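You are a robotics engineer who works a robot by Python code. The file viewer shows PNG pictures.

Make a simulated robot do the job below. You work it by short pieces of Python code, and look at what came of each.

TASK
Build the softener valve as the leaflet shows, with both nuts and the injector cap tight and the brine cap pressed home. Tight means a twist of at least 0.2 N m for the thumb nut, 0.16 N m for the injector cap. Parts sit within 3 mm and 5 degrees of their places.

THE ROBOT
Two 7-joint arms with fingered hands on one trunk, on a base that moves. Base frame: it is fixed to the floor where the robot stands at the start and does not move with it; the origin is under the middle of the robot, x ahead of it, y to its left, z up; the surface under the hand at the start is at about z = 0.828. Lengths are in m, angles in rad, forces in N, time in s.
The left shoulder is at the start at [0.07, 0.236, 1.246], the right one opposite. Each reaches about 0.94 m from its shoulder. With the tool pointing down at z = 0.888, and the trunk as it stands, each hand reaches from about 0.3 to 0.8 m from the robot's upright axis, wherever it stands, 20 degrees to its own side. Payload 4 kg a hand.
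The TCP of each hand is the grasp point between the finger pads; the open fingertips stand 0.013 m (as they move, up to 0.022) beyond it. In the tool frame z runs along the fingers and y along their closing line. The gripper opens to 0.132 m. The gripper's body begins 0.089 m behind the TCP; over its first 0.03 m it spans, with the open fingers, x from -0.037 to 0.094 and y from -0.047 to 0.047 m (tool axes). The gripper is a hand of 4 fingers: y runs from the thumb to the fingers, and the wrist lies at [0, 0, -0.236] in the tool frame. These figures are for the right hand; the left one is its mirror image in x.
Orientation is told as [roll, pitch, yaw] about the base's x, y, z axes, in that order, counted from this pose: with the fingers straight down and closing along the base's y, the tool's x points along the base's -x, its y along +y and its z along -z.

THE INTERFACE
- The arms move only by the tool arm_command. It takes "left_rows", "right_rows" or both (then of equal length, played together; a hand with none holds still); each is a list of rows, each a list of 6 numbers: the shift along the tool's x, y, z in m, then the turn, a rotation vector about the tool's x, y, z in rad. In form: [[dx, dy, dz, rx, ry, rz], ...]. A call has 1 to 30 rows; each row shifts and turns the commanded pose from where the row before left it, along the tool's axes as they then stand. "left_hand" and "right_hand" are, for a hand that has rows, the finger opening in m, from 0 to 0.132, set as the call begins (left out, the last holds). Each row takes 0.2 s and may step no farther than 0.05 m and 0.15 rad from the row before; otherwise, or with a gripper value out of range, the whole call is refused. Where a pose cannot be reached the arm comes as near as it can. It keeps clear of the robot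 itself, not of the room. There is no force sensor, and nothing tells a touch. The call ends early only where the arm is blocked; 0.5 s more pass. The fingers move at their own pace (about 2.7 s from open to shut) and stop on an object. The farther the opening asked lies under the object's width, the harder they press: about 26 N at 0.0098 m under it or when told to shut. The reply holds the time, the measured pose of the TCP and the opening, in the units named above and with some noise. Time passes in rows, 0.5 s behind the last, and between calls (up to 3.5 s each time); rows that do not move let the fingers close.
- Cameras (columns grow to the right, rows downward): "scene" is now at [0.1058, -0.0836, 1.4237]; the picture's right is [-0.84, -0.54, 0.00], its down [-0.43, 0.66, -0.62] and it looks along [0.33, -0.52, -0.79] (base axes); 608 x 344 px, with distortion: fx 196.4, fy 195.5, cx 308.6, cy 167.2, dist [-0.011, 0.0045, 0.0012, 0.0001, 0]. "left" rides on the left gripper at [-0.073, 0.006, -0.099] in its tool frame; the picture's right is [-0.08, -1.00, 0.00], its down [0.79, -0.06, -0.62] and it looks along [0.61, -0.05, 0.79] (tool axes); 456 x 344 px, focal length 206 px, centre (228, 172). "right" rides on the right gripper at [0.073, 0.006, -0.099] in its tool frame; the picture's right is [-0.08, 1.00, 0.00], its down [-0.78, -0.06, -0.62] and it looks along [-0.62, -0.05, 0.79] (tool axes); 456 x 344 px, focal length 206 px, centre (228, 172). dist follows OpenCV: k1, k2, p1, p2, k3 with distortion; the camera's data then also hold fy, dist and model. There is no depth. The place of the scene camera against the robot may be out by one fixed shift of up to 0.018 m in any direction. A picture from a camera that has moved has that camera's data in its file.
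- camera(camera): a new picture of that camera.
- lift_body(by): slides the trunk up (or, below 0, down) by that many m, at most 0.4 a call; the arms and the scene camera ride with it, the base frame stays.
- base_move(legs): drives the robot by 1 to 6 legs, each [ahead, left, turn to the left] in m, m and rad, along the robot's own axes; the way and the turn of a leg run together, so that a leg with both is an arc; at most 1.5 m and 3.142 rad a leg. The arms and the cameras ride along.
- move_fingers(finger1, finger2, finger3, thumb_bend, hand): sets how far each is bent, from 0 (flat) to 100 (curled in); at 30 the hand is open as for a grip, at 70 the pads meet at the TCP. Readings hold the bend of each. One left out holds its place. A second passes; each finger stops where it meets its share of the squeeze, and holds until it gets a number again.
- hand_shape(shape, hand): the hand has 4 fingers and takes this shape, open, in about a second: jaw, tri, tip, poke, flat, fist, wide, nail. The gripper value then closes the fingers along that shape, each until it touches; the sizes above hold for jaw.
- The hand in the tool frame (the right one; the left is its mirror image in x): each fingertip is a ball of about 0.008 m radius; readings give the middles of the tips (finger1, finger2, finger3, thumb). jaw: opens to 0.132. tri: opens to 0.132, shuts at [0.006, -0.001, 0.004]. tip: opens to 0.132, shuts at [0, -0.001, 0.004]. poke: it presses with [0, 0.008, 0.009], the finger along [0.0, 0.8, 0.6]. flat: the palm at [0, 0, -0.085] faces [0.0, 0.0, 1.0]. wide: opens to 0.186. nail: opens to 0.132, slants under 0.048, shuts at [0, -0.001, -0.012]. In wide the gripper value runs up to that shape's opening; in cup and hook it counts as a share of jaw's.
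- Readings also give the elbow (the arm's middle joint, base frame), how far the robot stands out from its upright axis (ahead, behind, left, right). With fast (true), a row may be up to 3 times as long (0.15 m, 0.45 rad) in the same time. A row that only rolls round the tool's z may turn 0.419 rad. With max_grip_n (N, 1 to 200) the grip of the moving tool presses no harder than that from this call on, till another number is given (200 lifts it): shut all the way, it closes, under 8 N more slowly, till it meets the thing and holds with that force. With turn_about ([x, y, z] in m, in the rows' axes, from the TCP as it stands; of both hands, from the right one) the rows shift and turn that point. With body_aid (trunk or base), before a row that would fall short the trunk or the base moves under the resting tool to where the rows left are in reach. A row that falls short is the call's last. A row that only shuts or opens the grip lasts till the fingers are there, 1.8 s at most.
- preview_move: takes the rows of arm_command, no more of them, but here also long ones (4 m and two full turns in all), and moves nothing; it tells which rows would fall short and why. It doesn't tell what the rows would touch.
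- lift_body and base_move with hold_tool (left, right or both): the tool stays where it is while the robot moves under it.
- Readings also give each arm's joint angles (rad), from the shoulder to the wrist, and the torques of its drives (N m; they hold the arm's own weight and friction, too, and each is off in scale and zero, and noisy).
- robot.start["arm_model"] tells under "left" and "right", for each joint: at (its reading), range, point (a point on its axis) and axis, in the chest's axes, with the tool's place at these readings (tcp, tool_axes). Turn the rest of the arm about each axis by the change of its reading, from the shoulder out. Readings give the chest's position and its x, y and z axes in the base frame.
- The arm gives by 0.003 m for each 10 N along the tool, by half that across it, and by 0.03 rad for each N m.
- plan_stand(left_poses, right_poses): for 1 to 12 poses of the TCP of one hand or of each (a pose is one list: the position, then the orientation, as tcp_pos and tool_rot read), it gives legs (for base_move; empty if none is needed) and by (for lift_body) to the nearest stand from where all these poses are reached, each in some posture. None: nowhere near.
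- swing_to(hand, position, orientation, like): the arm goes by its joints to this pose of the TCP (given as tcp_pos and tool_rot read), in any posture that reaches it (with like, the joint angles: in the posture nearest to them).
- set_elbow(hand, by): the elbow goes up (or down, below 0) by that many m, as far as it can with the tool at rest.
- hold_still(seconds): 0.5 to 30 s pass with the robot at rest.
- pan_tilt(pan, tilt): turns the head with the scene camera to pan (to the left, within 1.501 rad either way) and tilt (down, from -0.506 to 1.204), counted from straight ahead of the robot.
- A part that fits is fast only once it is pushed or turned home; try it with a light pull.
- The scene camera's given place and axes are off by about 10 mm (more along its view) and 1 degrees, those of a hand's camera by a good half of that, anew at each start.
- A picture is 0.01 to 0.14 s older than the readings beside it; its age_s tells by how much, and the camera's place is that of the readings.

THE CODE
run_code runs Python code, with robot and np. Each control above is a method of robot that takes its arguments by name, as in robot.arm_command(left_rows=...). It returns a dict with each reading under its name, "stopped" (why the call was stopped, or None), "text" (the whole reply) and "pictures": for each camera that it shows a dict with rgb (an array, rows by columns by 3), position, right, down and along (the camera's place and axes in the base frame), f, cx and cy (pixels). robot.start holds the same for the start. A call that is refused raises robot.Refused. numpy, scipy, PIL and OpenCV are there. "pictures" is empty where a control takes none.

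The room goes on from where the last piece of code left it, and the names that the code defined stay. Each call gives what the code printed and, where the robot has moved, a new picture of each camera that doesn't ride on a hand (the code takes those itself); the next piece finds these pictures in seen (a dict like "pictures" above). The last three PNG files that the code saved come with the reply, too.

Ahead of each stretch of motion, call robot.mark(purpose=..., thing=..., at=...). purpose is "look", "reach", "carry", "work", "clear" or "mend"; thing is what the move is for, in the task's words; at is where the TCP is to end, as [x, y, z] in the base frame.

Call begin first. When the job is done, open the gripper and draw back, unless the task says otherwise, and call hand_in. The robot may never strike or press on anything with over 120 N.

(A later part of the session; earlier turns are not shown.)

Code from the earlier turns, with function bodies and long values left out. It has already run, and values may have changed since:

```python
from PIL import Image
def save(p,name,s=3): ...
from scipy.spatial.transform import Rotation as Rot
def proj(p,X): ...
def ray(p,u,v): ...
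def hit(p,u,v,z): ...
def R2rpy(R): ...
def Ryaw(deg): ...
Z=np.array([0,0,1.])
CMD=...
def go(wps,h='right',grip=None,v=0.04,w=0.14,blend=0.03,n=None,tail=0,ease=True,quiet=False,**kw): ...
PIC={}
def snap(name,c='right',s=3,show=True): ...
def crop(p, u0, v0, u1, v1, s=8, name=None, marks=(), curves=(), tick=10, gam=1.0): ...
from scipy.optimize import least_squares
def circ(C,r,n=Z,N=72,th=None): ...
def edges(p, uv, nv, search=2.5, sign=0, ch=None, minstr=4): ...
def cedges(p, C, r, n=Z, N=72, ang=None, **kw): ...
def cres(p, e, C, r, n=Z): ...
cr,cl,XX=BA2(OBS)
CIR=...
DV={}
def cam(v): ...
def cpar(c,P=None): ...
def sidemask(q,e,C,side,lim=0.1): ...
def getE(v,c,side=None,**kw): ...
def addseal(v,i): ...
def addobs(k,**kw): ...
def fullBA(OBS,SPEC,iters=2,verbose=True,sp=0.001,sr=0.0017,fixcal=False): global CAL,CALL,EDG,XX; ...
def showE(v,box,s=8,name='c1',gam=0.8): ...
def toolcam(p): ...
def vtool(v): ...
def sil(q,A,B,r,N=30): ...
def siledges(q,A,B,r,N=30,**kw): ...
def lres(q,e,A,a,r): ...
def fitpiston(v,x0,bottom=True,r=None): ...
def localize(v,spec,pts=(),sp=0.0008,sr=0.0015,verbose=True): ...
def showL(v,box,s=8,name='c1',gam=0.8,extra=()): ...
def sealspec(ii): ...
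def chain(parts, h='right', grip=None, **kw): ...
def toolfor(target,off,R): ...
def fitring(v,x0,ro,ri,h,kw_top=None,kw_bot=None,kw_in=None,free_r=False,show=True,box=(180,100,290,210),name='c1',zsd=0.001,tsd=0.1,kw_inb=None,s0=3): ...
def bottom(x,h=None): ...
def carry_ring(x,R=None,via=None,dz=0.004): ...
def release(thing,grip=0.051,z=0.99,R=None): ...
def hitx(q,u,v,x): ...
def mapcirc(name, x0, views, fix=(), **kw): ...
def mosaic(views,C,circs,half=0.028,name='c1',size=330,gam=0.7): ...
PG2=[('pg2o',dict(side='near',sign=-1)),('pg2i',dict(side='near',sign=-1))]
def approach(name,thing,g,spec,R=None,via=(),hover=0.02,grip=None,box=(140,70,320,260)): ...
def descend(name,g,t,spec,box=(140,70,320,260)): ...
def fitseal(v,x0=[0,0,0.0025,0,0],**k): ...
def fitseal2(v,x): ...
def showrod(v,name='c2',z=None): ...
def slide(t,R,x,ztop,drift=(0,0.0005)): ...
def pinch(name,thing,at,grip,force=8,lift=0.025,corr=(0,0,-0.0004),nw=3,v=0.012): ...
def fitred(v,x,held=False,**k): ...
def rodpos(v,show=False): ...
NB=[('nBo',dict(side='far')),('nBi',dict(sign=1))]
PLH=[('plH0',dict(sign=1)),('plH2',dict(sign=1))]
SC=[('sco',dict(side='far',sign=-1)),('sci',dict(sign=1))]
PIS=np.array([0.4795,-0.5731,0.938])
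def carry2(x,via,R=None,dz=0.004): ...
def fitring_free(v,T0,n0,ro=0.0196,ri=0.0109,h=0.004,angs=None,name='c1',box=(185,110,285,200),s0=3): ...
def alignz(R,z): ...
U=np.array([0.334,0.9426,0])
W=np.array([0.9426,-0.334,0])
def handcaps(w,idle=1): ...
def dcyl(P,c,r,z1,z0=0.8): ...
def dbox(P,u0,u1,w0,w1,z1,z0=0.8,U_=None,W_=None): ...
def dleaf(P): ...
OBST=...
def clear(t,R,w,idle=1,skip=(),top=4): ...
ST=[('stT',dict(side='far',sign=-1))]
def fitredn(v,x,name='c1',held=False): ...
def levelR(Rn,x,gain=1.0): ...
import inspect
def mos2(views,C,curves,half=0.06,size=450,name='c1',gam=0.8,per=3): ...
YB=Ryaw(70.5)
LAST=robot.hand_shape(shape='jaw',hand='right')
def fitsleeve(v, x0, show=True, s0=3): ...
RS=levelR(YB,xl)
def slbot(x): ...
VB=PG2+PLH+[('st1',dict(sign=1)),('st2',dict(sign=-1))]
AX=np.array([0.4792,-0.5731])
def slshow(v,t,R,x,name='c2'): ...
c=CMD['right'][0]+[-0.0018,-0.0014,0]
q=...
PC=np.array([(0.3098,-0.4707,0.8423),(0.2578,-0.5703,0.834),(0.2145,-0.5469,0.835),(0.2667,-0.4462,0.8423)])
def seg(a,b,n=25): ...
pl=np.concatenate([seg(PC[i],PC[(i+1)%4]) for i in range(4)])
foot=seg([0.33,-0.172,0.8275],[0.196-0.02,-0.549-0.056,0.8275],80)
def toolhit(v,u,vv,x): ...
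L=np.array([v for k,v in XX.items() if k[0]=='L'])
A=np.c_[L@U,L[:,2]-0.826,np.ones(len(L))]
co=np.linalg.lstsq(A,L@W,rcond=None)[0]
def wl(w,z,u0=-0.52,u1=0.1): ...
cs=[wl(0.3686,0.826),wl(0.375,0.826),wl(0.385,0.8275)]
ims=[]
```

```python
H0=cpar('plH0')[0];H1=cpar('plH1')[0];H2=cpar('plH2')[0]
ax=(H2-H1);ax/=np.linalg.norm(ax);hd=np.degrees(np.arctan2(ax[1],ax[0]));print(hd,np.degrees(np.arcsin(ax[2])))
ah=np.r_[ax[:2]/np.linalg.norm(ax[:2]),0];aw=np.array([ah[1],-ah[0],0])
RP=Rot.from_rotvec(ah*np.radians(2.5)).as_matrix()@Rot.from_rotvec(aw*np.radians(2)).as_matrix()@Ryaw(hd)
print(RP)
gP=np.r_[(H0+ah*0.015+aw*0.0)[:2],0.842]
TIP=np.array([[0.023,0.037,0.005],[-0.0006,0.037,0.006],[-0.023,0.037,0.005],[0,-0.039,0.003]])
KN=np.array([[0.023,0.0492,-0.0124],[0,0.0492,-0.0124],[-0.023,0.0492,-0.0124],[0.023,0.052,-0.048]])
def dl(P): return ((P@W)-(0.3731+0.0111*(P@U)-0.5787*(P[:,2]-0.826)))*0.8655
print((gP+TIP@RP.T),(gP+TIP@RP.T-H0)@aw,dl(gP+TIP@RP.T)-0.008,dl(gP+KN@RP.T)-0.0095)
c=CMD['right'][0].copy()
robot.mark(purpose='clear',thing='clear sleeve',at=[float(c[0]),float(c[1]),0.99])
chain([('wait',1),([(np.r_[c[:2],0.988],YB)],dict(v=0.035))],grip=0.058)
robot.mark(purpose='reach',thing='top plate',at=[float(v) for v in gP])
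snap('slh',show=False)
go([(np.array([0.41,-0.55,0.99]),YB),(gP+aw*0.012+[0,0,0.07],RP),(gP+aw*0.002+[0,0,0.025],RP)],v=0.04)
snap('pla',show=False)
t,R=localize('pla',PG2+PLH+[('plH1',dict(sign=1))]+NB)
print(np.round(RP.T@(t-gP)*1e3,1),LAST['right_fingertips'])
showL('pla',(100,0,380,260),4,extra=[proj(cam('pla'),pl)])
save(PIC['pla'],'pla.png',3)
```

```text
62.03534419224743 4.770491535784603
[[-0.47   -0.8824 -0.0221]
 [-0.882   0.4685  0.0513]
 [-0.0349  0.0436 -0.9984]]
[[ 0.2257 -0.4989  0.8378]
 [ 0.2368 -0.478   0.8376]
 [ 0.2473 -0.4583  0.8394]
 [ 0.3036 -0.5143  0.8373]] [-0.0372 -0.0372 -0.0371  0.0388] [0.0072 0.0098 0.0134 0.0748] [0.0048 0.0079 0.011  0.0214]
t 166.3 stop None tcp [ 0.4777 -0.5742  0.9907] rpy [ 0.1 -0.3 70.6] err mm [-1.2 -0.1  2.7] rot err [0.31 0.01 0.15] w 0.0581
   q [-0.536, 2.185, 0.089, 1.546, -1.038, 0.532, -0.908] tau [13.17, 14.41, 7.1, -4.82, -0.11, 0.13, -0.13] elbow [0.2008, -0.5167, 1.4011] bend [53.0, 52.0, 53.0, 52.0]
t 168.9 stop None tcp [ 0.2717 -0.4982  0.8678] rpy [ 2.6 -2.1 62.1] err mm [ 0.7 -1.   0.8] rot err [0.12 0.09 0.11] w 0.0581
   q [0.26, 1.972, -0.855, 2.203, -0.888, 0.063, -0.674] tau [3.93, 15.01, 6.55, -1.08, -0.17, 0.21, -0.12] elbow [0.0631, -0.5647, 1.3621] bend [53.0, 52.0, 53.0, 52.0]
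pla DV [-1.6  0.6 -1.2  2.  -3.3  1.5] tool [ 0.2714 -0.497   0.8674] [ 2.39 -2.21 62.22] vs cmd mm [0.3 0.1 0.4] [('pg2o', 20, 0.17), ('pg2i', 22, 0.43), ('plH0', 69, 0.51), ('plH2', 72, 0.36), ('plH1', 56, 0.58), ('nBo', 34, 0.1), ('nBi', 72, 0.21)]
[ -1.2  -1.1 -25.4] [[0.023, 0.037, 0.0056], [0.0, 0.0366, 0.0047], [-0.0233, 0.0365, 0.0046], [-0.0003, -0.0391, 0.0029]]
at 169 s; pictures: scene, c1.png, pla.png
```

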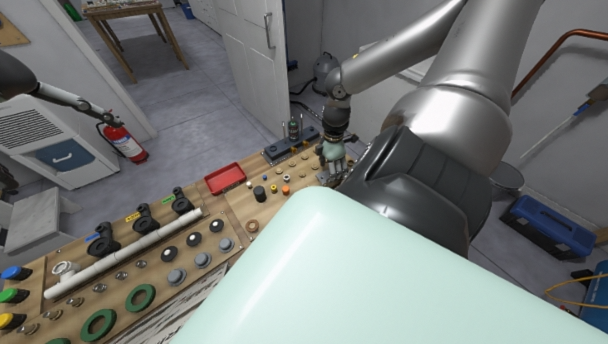

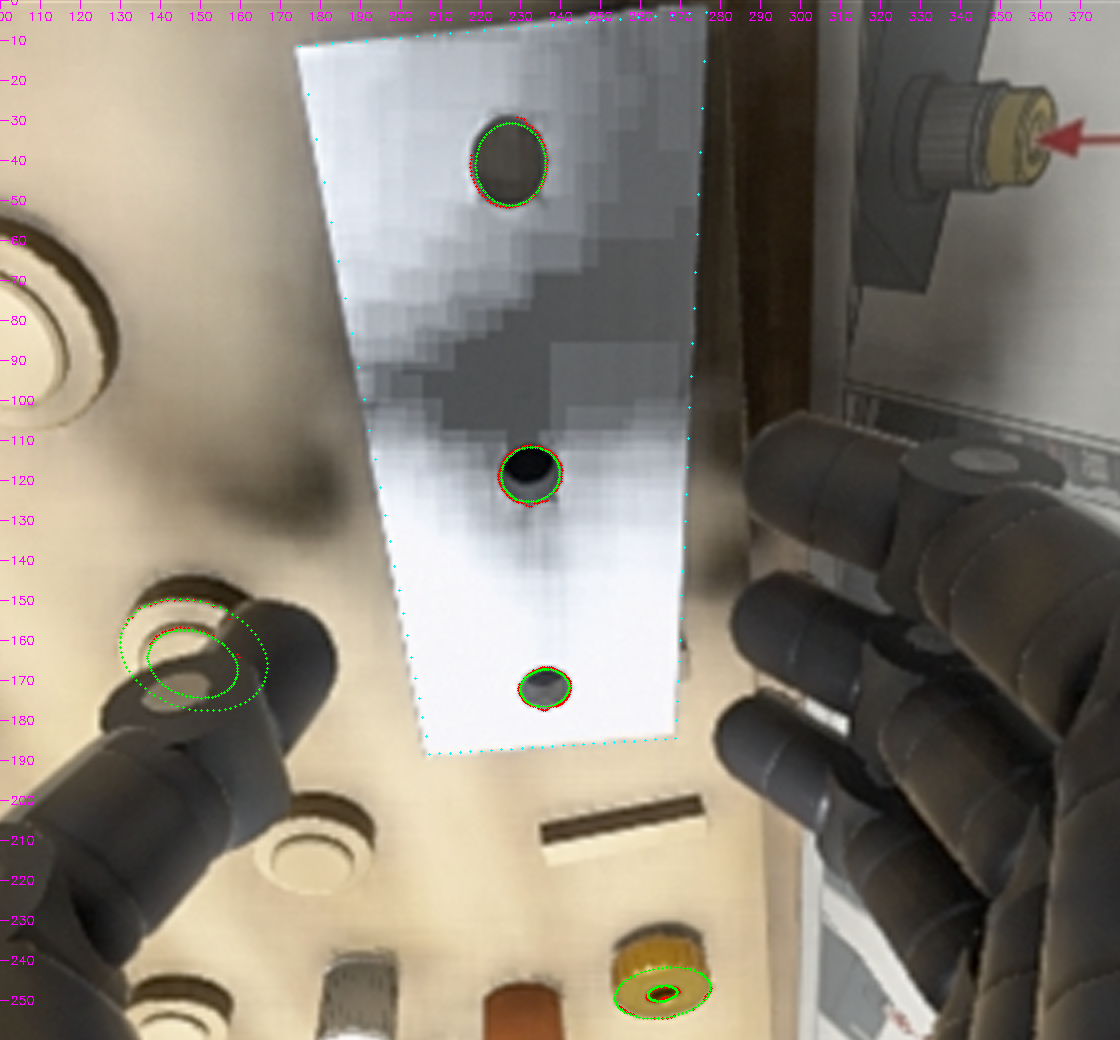

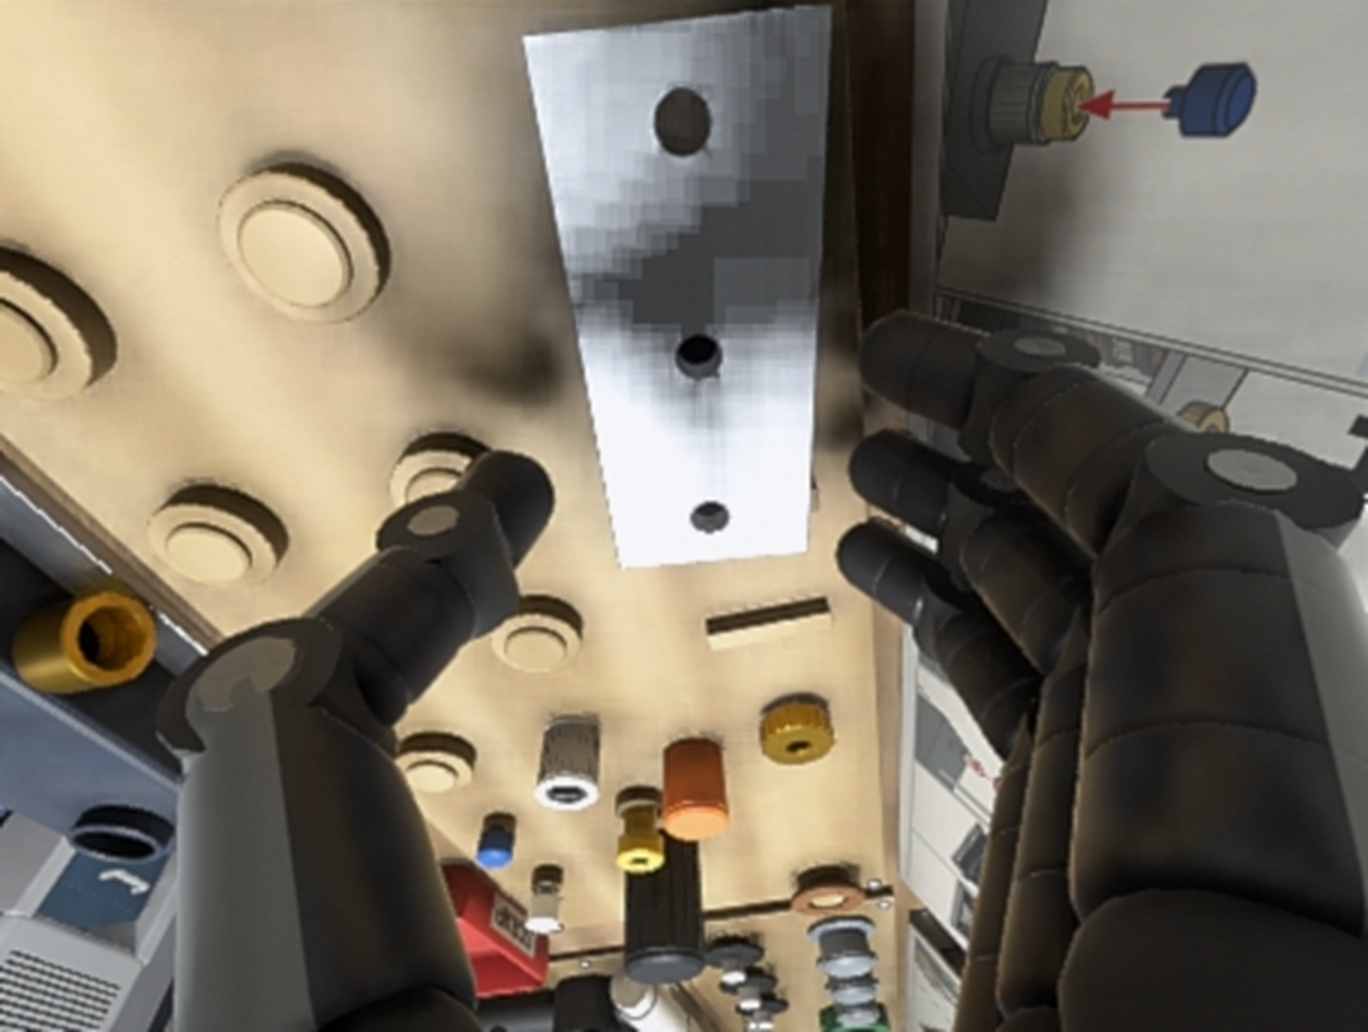

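```python
q=cam('pla');print((hit(q,272,163,0.8345)-H0)@np.c_[ah,aw],(hit(q,272,170,0.8345)-H0)@np.c_[ah,aw])
for k in ['plH0','plH1','plH2']: CIR[k]=CIR[k][:3]+(0.0049,)
PSP=PLH+[('plH1',dict(sign=1))]+NB+SC
t,R=localize('pla',PSP)
c=CMD['right'][0]+(gP+[0,0,0.0003]-t)
go([(c,RP)],v=0.01)
snap('plb',show=False);t,R=localize('plb',PSP)
print(np.round(RP.T@(t-gP)*1e3,1),LAST['right_fingertips']);T=t+np.array(LAST['right_fingertips'])@R.T;print(T[:,2],(T-H0)@aw)
showL('plb',(100,0,380,260),4,extra=[proj(cam('plb'),pl)])
```

```text
[ 0.0424 -0.0289] [ 0.0496 -0.0294]
pla DV [-1.3  0.5 -2.1  6.8 -0.  -1. ] tool [ 0.2715 -0.4968  0.8667] [ 2.69 -2.37 62.07] vs cmd mm [ 0.5  0.4 -0.3] [('plH0', 70, 0.1), ('plH2', 72, 0.1), ('plH1', 72, 0.2), ('nBo', 33, 0.1), ('nBi', 72, 0.3), ('sco', 34, 0.1), ('sci', 72, 0.2)]
t 169.9 stop None tcp [ 0.2702 -0.4962  0.8437] rpy [ 2.6 -2.1 62.1] err mm [1.4 0.4 1.1] rot err [0.12 0.09 0.11] w 0.0581
   q [0.232, 1.92, -0.876, 2.175, -0.867, 0.012, -0.689] tau [5.29, 16.1, 5.9, 0.07, 0.0, 0.04, -0.06] elbow [0.0694, -0.573, 1.3413] bend [53.0, 52.0, 53.0, 52.0]
plb DV [-0.4  0.4 -1.4  3.1 -1.1 -2.3] tool [ 0.2712 -0.4956  0.8433] [ 2.6  -2.38 62.  ] vs cmd mm [2.4 1.  0.6] [('plH0', 52, 0.45), ('plH2', 72, 0.19), ('plH1', 72, 0.3), ('nBo', 33, 0.11), ('nBi', 72, 0.39), ('sco', 34, 0.2), ('sci', 72, 0.19)]
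[-1.5 -1.3 -1.3] [[0.023, 0.037, 0.0056], [0.0, 0.0366, 0.0047], [-0.0233, 0.0365, 0.0046], [-0.0003, -0.0391, 0.0029]]
[0.8384 0.8403 0.8413 0.8386] [-0.0359 -0.0354 -0.0353  0.0403]
at 170 s; pictures: scene, c1.png
```

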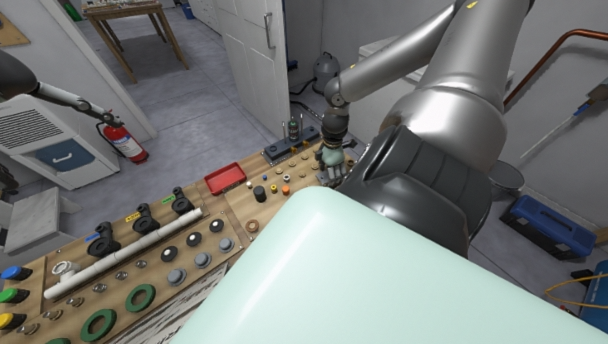

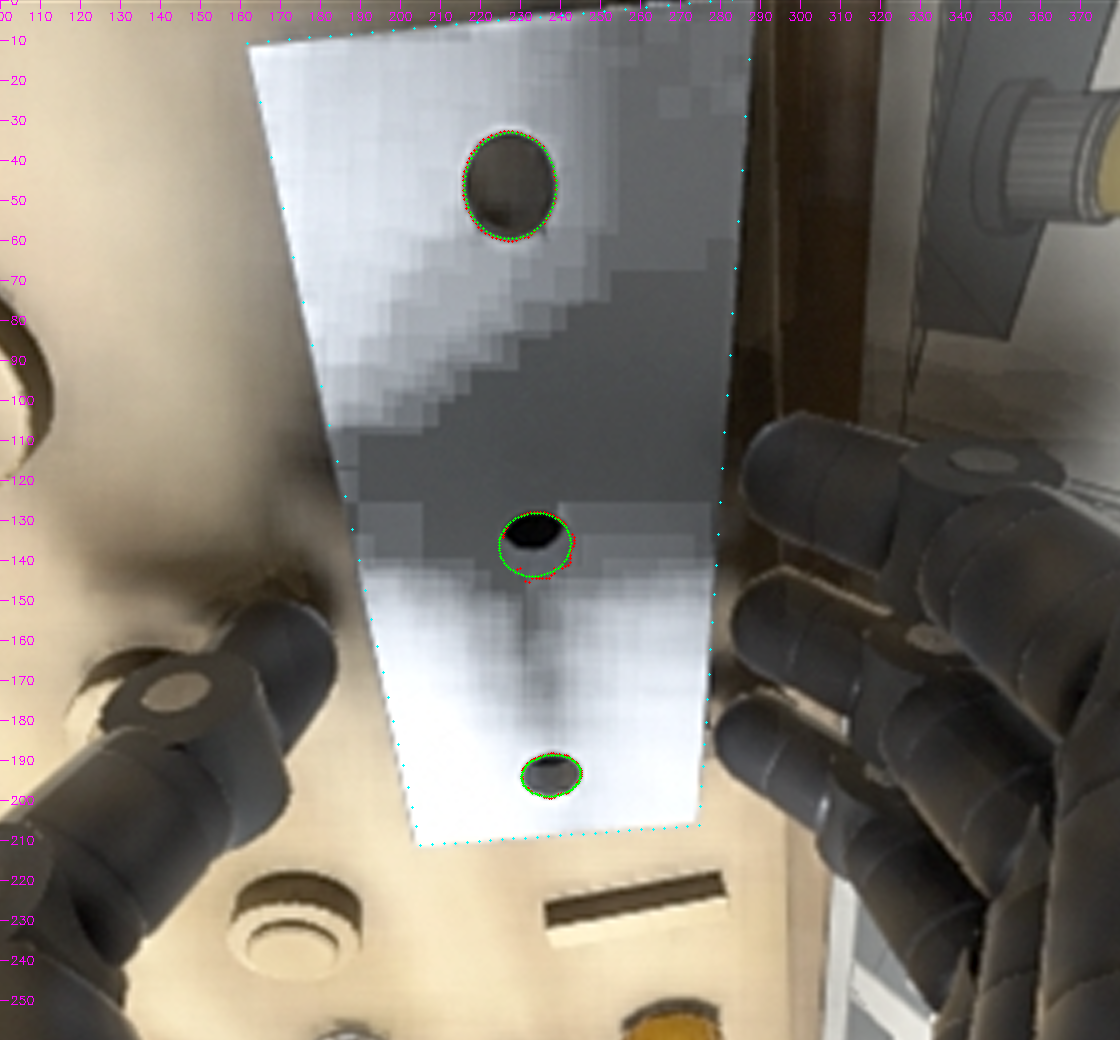

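```python
robot.mark(purpose='carry',thing='top plate',at=[0.484,-0.559,0.947])
c=CMD['right'][0]+[0,0,-0.0022]-aw*0.0012
chain([([(c,RP)],),('wait',3),([(c+[0,0,0.012]+aw*0.001,RP),(c+[0,0,0.03]+aw*0.006,RP)],dict(v=0.01,blend=0.005))],grip=0.036,max_grip_n=15)
snap('plc',show=False);print(LAST['right_fingertips'])
def plgeo(x):
    # x: centre of top face (3), rotvec (3); plate frame = tool frame turned
    Rp=Rot.from_rotvec(x[3:6]).as_matrix();return x[:3],Rp
PLL,PLW,PLS,PLR=0.0565,0.025,0.042,0.005
def segedges(q,A,B,inside,N=40,**kw):
    X=np.linspace(A,B,N);uv=proj(q,X);t=uv[-1]-uv[0];t/=np.linalg.norm(t);nv=np.array([t[1],-t[0]])
    if nv@(uv[0]-proj(q,inside))<0: nv=-nv
    e,ok,st=edges(q,uv,np.tile(nv,(N,1)),**kw);return e[ok]
def segres(q,e,A,B):
    a,b=proj(q,np.array([A,B]));t=(b-a)/np.linalg.norm(b-a);d=e-a;return d[:,0]*t[1]-d[:,1]*t[0]
def fitplate(v,x0,s0=5,show=True,free=False):
    q=toolcam(PIC[v]);x=np.array(x0,float);xi=x.copy()
    def parts(x):
        C,Rp=plgeo(x);L,Wd,S=x[6:9];P=lambda a,b:C+Rp@np.array([a,b,0])
        return C,Rp,[P(S,0),P(0,0),P(-S,0)],[(P(L*.95,Wd),P(0.017,Wd)),(P(L*.95,-Wd),P(-0.002,-Wd)),(P(-0.03,-Wd),P(-L*.95,-Wd)),(P(-L,Wd*.9),P(-L,-Wd*.9)),(P(L,Wd*.9),P(L,-Wd*.9))]
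    for it in range(4):
        s=[s0,2.5,1.3,1.3][it];C,Rp,Hs,Ss=parts(x)
        EH=[cedges(q,h,PLR,Rp[:,2],search=s) for h in Hs];ES=[segedges(q,a,b,C,search=s) for a,b in Ss]
        def f(x):
            C,Rp,Hs,Ss=parts(x)
            return np.concatenate([cres(q,e,h,PLR,Rp[:,2]) for e,h in zip(EH,Hs) if len(e)]+[segres(q,e,a,b) for e,(a,b) in zip(ES,Ss) if len(e)]+[(x-xi)/np.array([.003,.003,.002,.1,.1,.1]+[0.001 if free else 2e-5]*3)*0.3])
        r=least_squares(f,x,loss='cauchy',f_scale=0.3,x_scale=0.001);x=r.x
    C,Rp,Hs,Ss=parts(x);print(v,'plate centre',np.round(C*1e3,1),'rot',np.round(np.degrees(x[3:6]),2),'dims',np.round(x[6:]*1e3,2),[len(e) for e in EH+ES],round(float(np.median(np.abs(r.fun))),2))
    if show: crop(PIC[v],140,0,320,230,5,'c1',gam=0.9,curves=[np.concatenate(EH+ES),np.concatenate([proj(q,circ(h,PLR,Rp[:,2],N=24)) for h in Hs]+[proj(q,np.linspace(a,b,15)) for a,b in Ss])])
    return x
t,R=vtool('plb');Rw=np.c_[-ax,-aw,np.cross(-ax,-aw)]
x0=np.r_[R.T@(H0-t),Rot.from_matrix(R.T@Rw).as_rotvec(),PLL,PLW,PLS];print(np.round(x0,4))
xb=fitplate('plb',x0,free=True,show=False)
x1=xb.copy();x1[2]-=0.002;x1[1]-=0.001
xp=fitplate('plc',x1)
save(PIC['plc'],'plc.png',3)
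```

```text
t 172.2 stop None tcp [ 0.2744 -0.5005  0.8709] rpy [ 2.6 -2.1 62.1] err mm [ 1.4 -1.7  0.5] rot err [0.12 0.09 0.11] w 0.0456
   q [0.258, 1.974, -0.841, 2.196, -0.899, 0.073, -0.675] tau [4.16, 15.14, 6.92, -0.72, -0.12, 0.0, -0.11] elbow [0.0619, -0.5663, 1.3608] bend [57.0, 56.0, 57.0, 56.0]
[[0.0237, 0.03, 0.0057], [0.0002, 0.031, 0.005], [-0.0228, 0.03, 0.0051], [0.0004, -0.0322, 0.0028]]
[ 0.0166  0.0012  0.0035  0.0454 -0.0417 -0.0015  0.0565  0.025   0.042 ]
plb plate centre [15.9  1.3  4.5] rot [ 1.32 -1.59 -0.23] dims [56.51 24.92 42.51] [72, 65, 72, 40, 39, 40, 40, 32] 0.19
plc plate centre [16.3 -0.6  4.1] rot [ 1.14 -3.52 -0.57] dims [56.5  24.95 42.34] [67, 68, 72, 40, 40, 37, 40, 32] 0.19
at 172 s; pictures: scene, c1.png, plc.png
```

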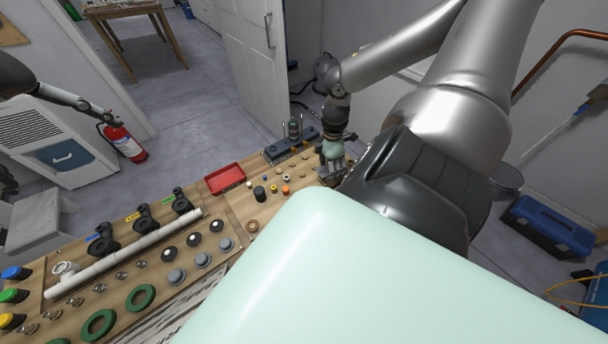

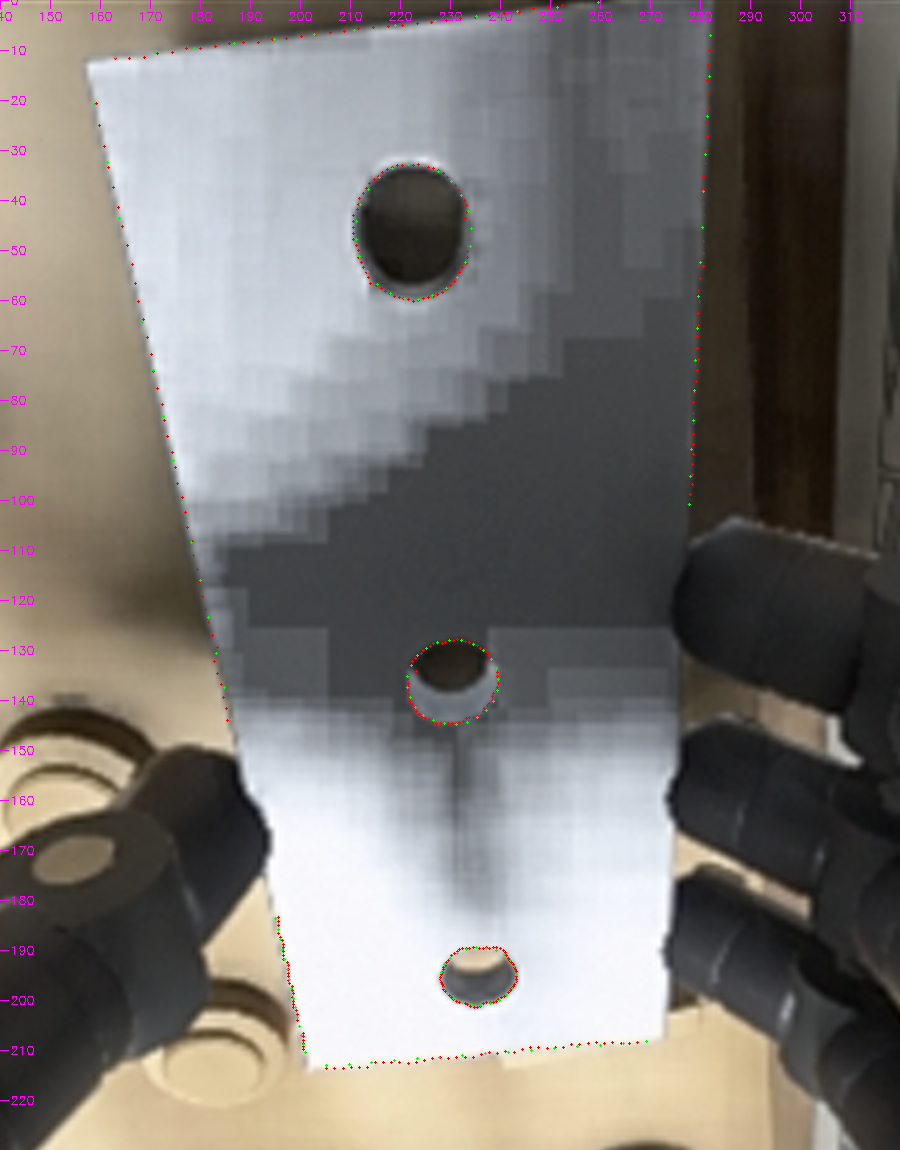

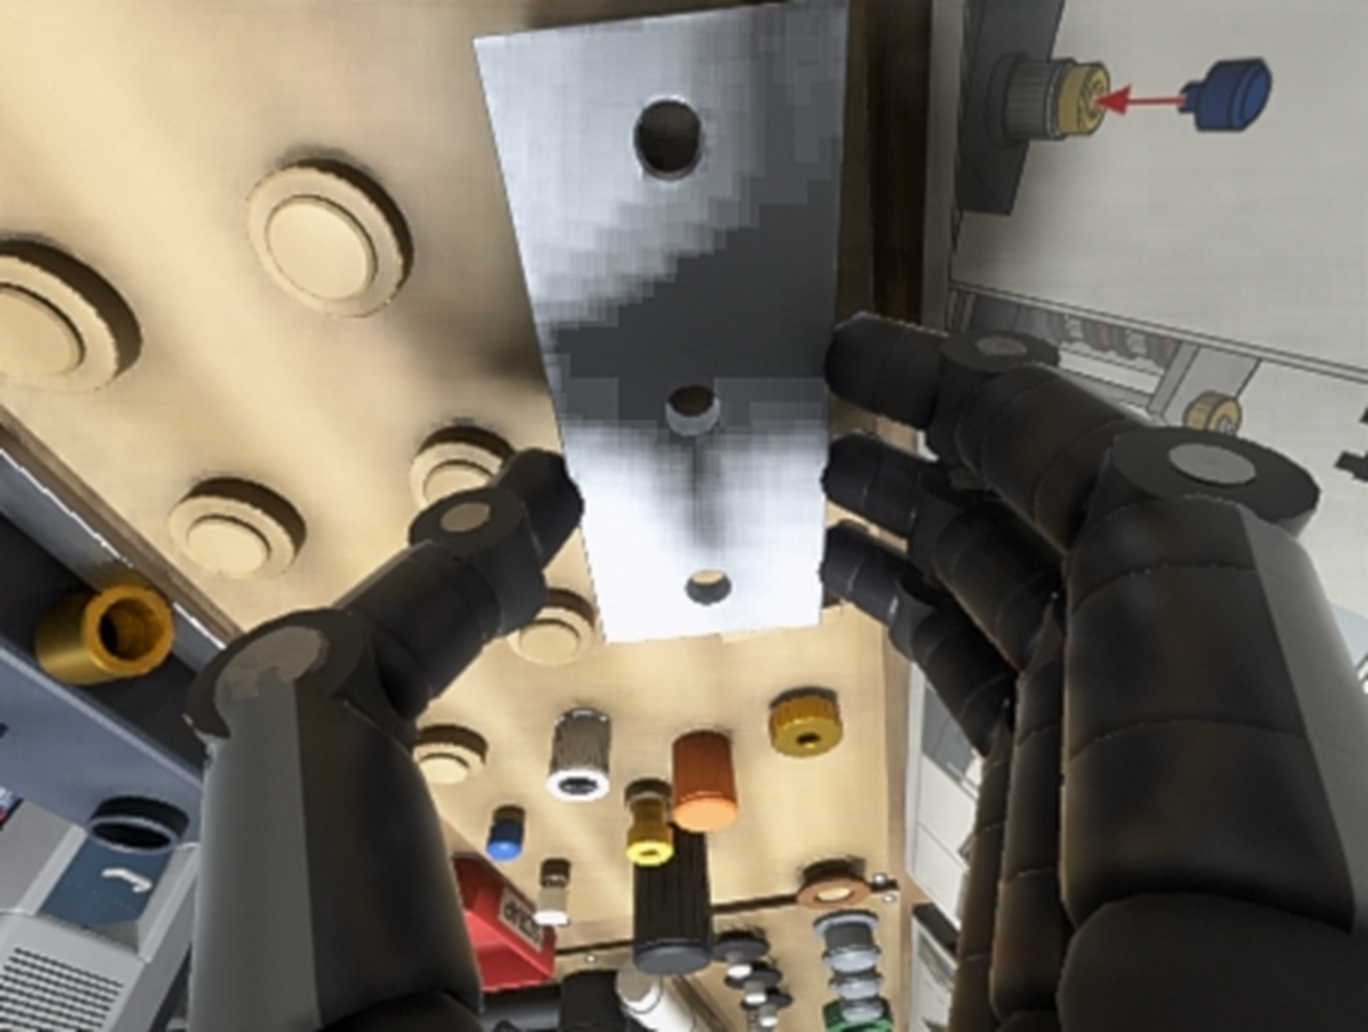

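```python
S1=cpar('st1')[0];S2=cpar('st2')[0];SM=(S1+S2)/2;su=(S2-S1);su[2]=0;su/=np.linalg.norm(su)
RWp=Ryaw(np.degrees(np.arctan2(su[1],su[0])))
def plate_tool(x,ztop):
    C,Rp=plgeo(x);R=RWp@Rp.T;return np.r_[SM[:2],ztop]-R@C,R
tg,RT=plate_tool(xp,0.9765);print(tg,np.degrees(R2rpy(RT)))
tg=tg+[0.0,0.001,0]
go([(np.array([0.30,-0.51,0.93]),RP),(np.array([0.40,-0.54,0.992]),RT),(np.r_[tg[:2],0.992],RT),(tg,RT)],v=0.035,blend=0.015)
snap('pld',show=False);print(LAST['right_fingertips'])
xp2=fitplate('pld',xp,s0=3)
save(PIC['pld'],'pld.png',3)
```

```text
[ 0.4844 -0.5572  0.9797] [ 1.121   3.5229 69.9996]
t 174.7 stop None tcp [ 0.4859 -0.5578  0.9812] rpy [ 1.1  3.2 70. ] err mm [ 1.5 -1.6  1.5] rot err [ 0.34 -0.16  0.02] w 0.0449
   q [-0.621, 2.227, 0.162, 1.566, -1.058, 0.492, -0.834] tau [14.43, 12.36, 7.17, -4.43, -0.08, -0.19, -0.04] elbow [0.2199, -0.5059, 1.4034] bend [57.0, 56.0, 57.0, 56.0]
[[0.0237, 0.03, 0.0057], [0.0002, 0.031, 0.005], [-0.0228, 0.03, 0.0051], [0.0004, -0.0322, 0.0028]]
pld plate centre [16.5 -0.5  4.3] rot [ 1.44 -3.63 -0.74] dims [56.5  24.83 42.37] [72, 70, 72, 40, 40, 40, 40, 30] 0.1
at 175 s; pictures: scene, c1.png, pld.png
```

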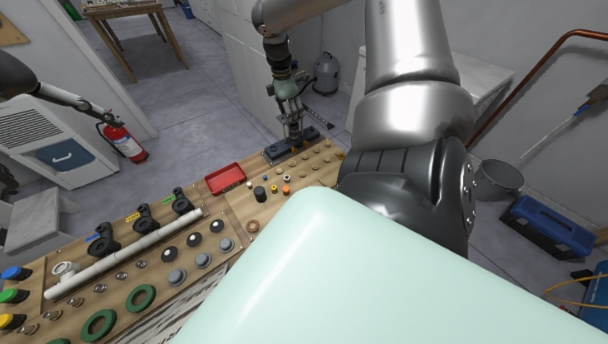

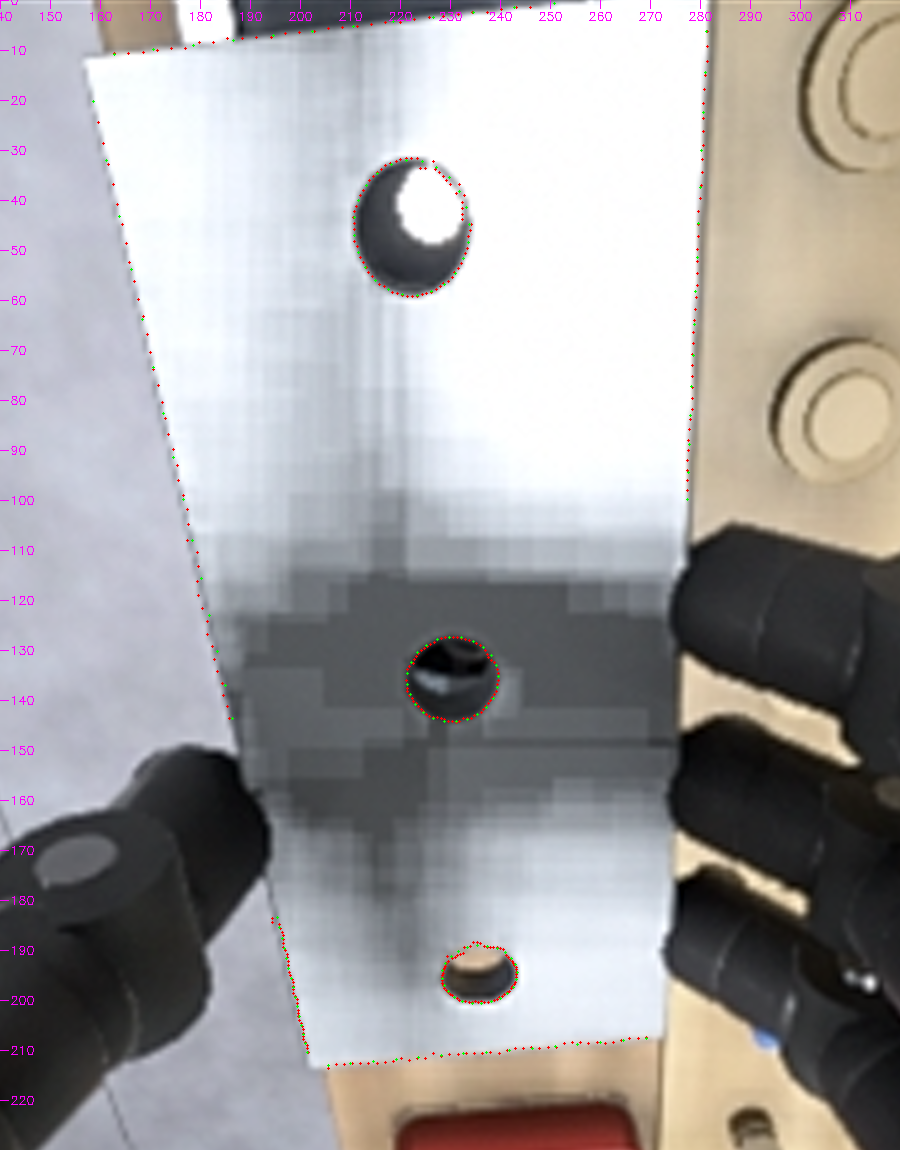

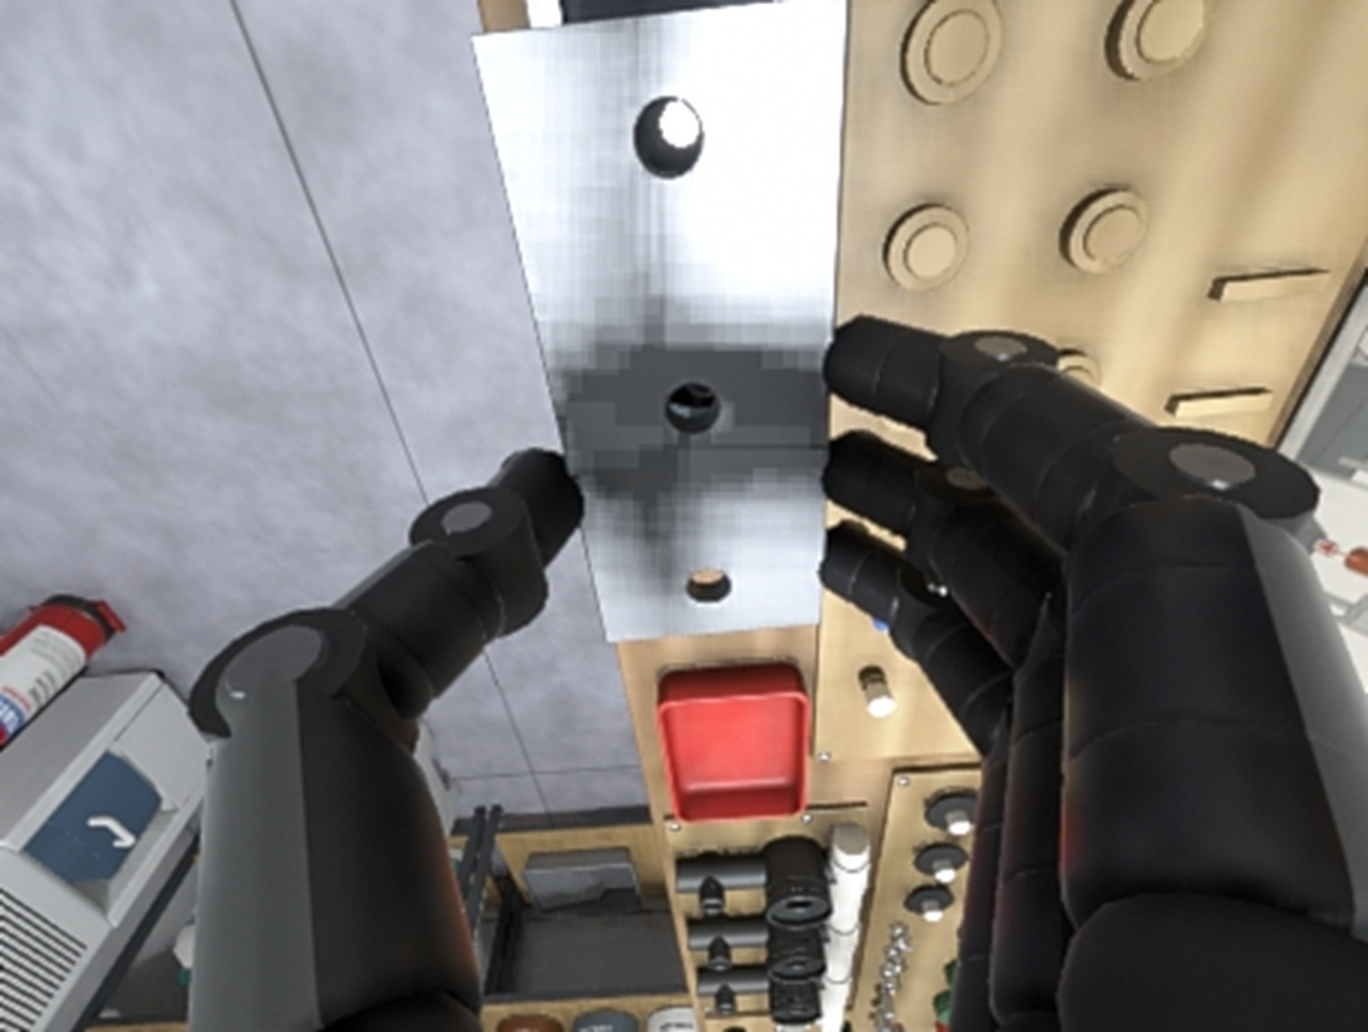

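```python
for n,s in [('e2','seal2'),('e3','seal3'),('e4','seal4'),('e5','seal5')]:
    mapcirc(n,[XX[s][0],XX[s][1],0.8349,0.0134],[v for v in ['s5d','s5e','s5f','s5g','sld','sle','slf','pla','z0'] if v in DV],fix=(3,),side='near',sign=-1)
def plerr(v,x):
    t,R=vtool(v);C,Rp=plgeo(x);Rw=R@Rp;Cw=t+R@C
    hs=[Cw+Rw@np.array([s,0,0.006]) for s in(0.0423,0,-0.0423)]
    print('plate centre',Cw,'rpy',np.round(np.degrees(R2rpy(Rw)),2))
    for h,S in zip(hs,[S1,np.r_[PIS[:2],0.965],S2]): print('  hole-pin (U,W,z) mm',np.round(np.array([(h-S)@U,(h-S)@W,(h-S)[2]])*1e3,1))
    return Cw,Rw
DV['pld']=np.zeros(6);print(proj(cam('pld'),S1))
PEG=[(k,dict(side='near',sign=-1)) for k in('e2','e3')]
t,R=localize('pld',PG2+PEG+ST,pts=[(S1,(226.3,40.8))])
t,R=localize('pld',PG2+PEG+ST+[('st1',dict(sign=-1,ang=(20,250)))])
Cw,Rw=plerr('pld',xp2)
showL('pld',(200,0,400,150),6)
```

```text
e2 [ 0.3777 -0.5899  0.8336  0.0143] [('s5d', 33, 0.19), ('s5e', 34, 0.28), ('s5f', 34, 0.25), ('s5g', 34, 0.1), ('sld', 34, 0.14), ('sle', 34, 0.18), ('slf', 34, 0.21), ('pla', 23, 0.33)]
e3 [ 0.3979 -0.5329  0.8337  0.014 ] [('s5d', 33, 0.1), ('s5e', 34, 0.1), ('s5f', 33, 0.2), ('s5g', 34, 0.1), ('sld', 34, 0.1), ('sle', 34, 0.1), ('slf', 33, 0.1), ('pla', 34, 0.2)]
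e4 [ 0.4183 -0.4779  0.8357  0.0134] [('s5e', 10, 0.75), ('s5f', 14, 0.52), ('s5g', 33, 0.08), ('slf', 5, 0.58)]
e5 [ 0.4382 -0.4193  0.8344  0.0134] [('s5d', 33, 0.11), ('s5e', 33, 0.1), ('s5f', 33, 0.21), ('s5g', 34, 0.21), ('slf', 14, 0.09), ('pla', 34, 0.35)]
[223.5855  44.9854]
pld DV [1.9 1.  0.2 0.5 1.3 0.3] tool [ 0.4865 -0.5563  0.98  ] [ 1.13  3.14 70.11] vs cmd mm [ 2.1 -0.   0.3] [('pg2o', 33, 0.1), ('pg2i', 33, 0.1), ('e2', 28, 0.1), ('e3', 34, 0.1), ('stT', 34, 0.2)]
pld DV [ 1.7  0.7 -0.1  1.6  0.9 -0.1] tool [ 0.4863 -0.5564  0.9797] [ 1.14  3.08 70.08] vs cmd mm [ 1.9 -0.2  0. ] [('pg2o', 33, 0.1), ('pg2i', 33, 0.1), ('e2', 28, 0.11), ('e3', 34, 0.1), ('stT', 34, 0.2), ('st1', 46, 0.25)]
plate centre [ 0.4811 -0.5723  0.9762] rpy [-0.29 -0.56 70.8 ]
  hole-pin (U,W,z) mm [1.3 1.8 4.6]
  hole-pin (U,W,z) mm [1.4 1.2 5.2]
  hole-pin (U,W,z) mm [1.2 1.4 5.5]
at 175 s; pictures: c1.png
```

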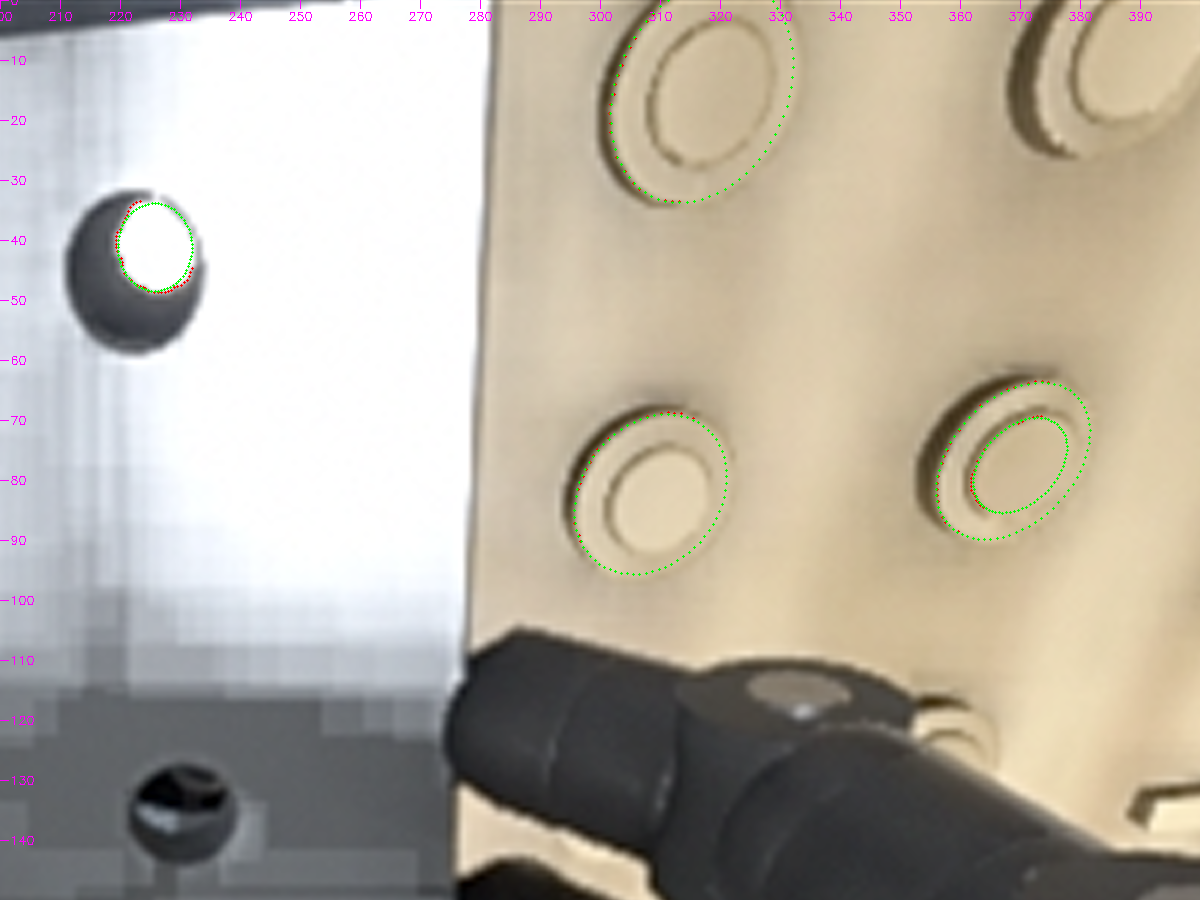

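```python
def plcorr(v,x,dz,gain=1.0):
    t,R=vtool(v);C,Rp=plgeo(x);Cw=t+R@C
    dR=RWp@(R@Rp).T;Rn=dR@R;tn=np.r_[SM[:2],Cw[2]+dz]-Rn@C
    return CMD['right'][0]+(tn-t)*[gain,gain,1],dR@CMD['right'][1]
c,Rn=plcorr('pld',xp2,-0.0038)
go([(c,Rn)],v=0.003,ease=False)
snap('ple',show=False)
xp3=fitplate('ple',xp2,s0=2)
t,R=localize('ple',PG2+PEG+ST)
t,R=localize('ple',PG2+PEG+ST+[('st1',dict(sign=-1))])
Cw,Rw=plerr('ple',xp3)
showL('ple',(200,0,400,210),5,'c2')
```

```text
t 176.0 stop None tcp [ 0.4825 -0.5576  0.9775] rpy [ 1.1  4.  69.5] err mm [-0.1 -0.7  1.8] rot err [-0.03 -0.32 -0.24] w 0.0449
   q [-0.627, 2.229, 0.161, 1.574, -1.059, 0.478, -0.817] tau [15.2, 11.66, 6.76, -4.63, -0.32, -0.07, -0.11] elbow [0.2238, -0.5076, 1.4] bend [57.0, 56.0, 57.0, 56.0]
ple plate centre [16.5 -0.5  4.3] rot [ 1.66 -3.63 -0.74] dims [56.5 24.8 42.4] [72, 70, 72, 40, 40, 40, 40, 30] 0.11
ple DV [ 1.5 -0.4 -0.8 -0.1 -1.5  0.4] tool [ 0.4835 -0.5567  0.9767] [ 1.12  4.04 69.63] vs cmd mm [0.8 0.2 1. ] [('pg2o', 33, 0.11), ('pg2i', 33, 0.1), ('e2', 33, 0.1), ('e3', 34, 0.1), ('stT', 34, 0.1)]
ple DV [ 2.  -1.1 -1.9  3.2  1.2  0.2] tool [ 0.4837 -0.557   0.9757] [ 1.34  3.91 69.63] vs cmd mm [ 1.  -0.2 -0. ] [('pg2o', 33, 0.1), ('pg2i', 33, 0.11), ('e2', 33, 0.1), ('e3', 34, 0.1), ('stT', 34, 0.1), ('st1', 72, 0.56)]
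plate centre [ 0.4782 -0.5729  0.9725] rpy [-0.29  0.28 70.34]
  hole-pin (U,W,z) mm [-0.4 -1.   1.5]
  hole-pin (U,W,z) mm [-0.3 -1.2  1.5]
  hole-pin (U,W,z) mm [-0.4 -0.7  1.2]
at 176 s; pictures: scene, c1.png, c2.png
```

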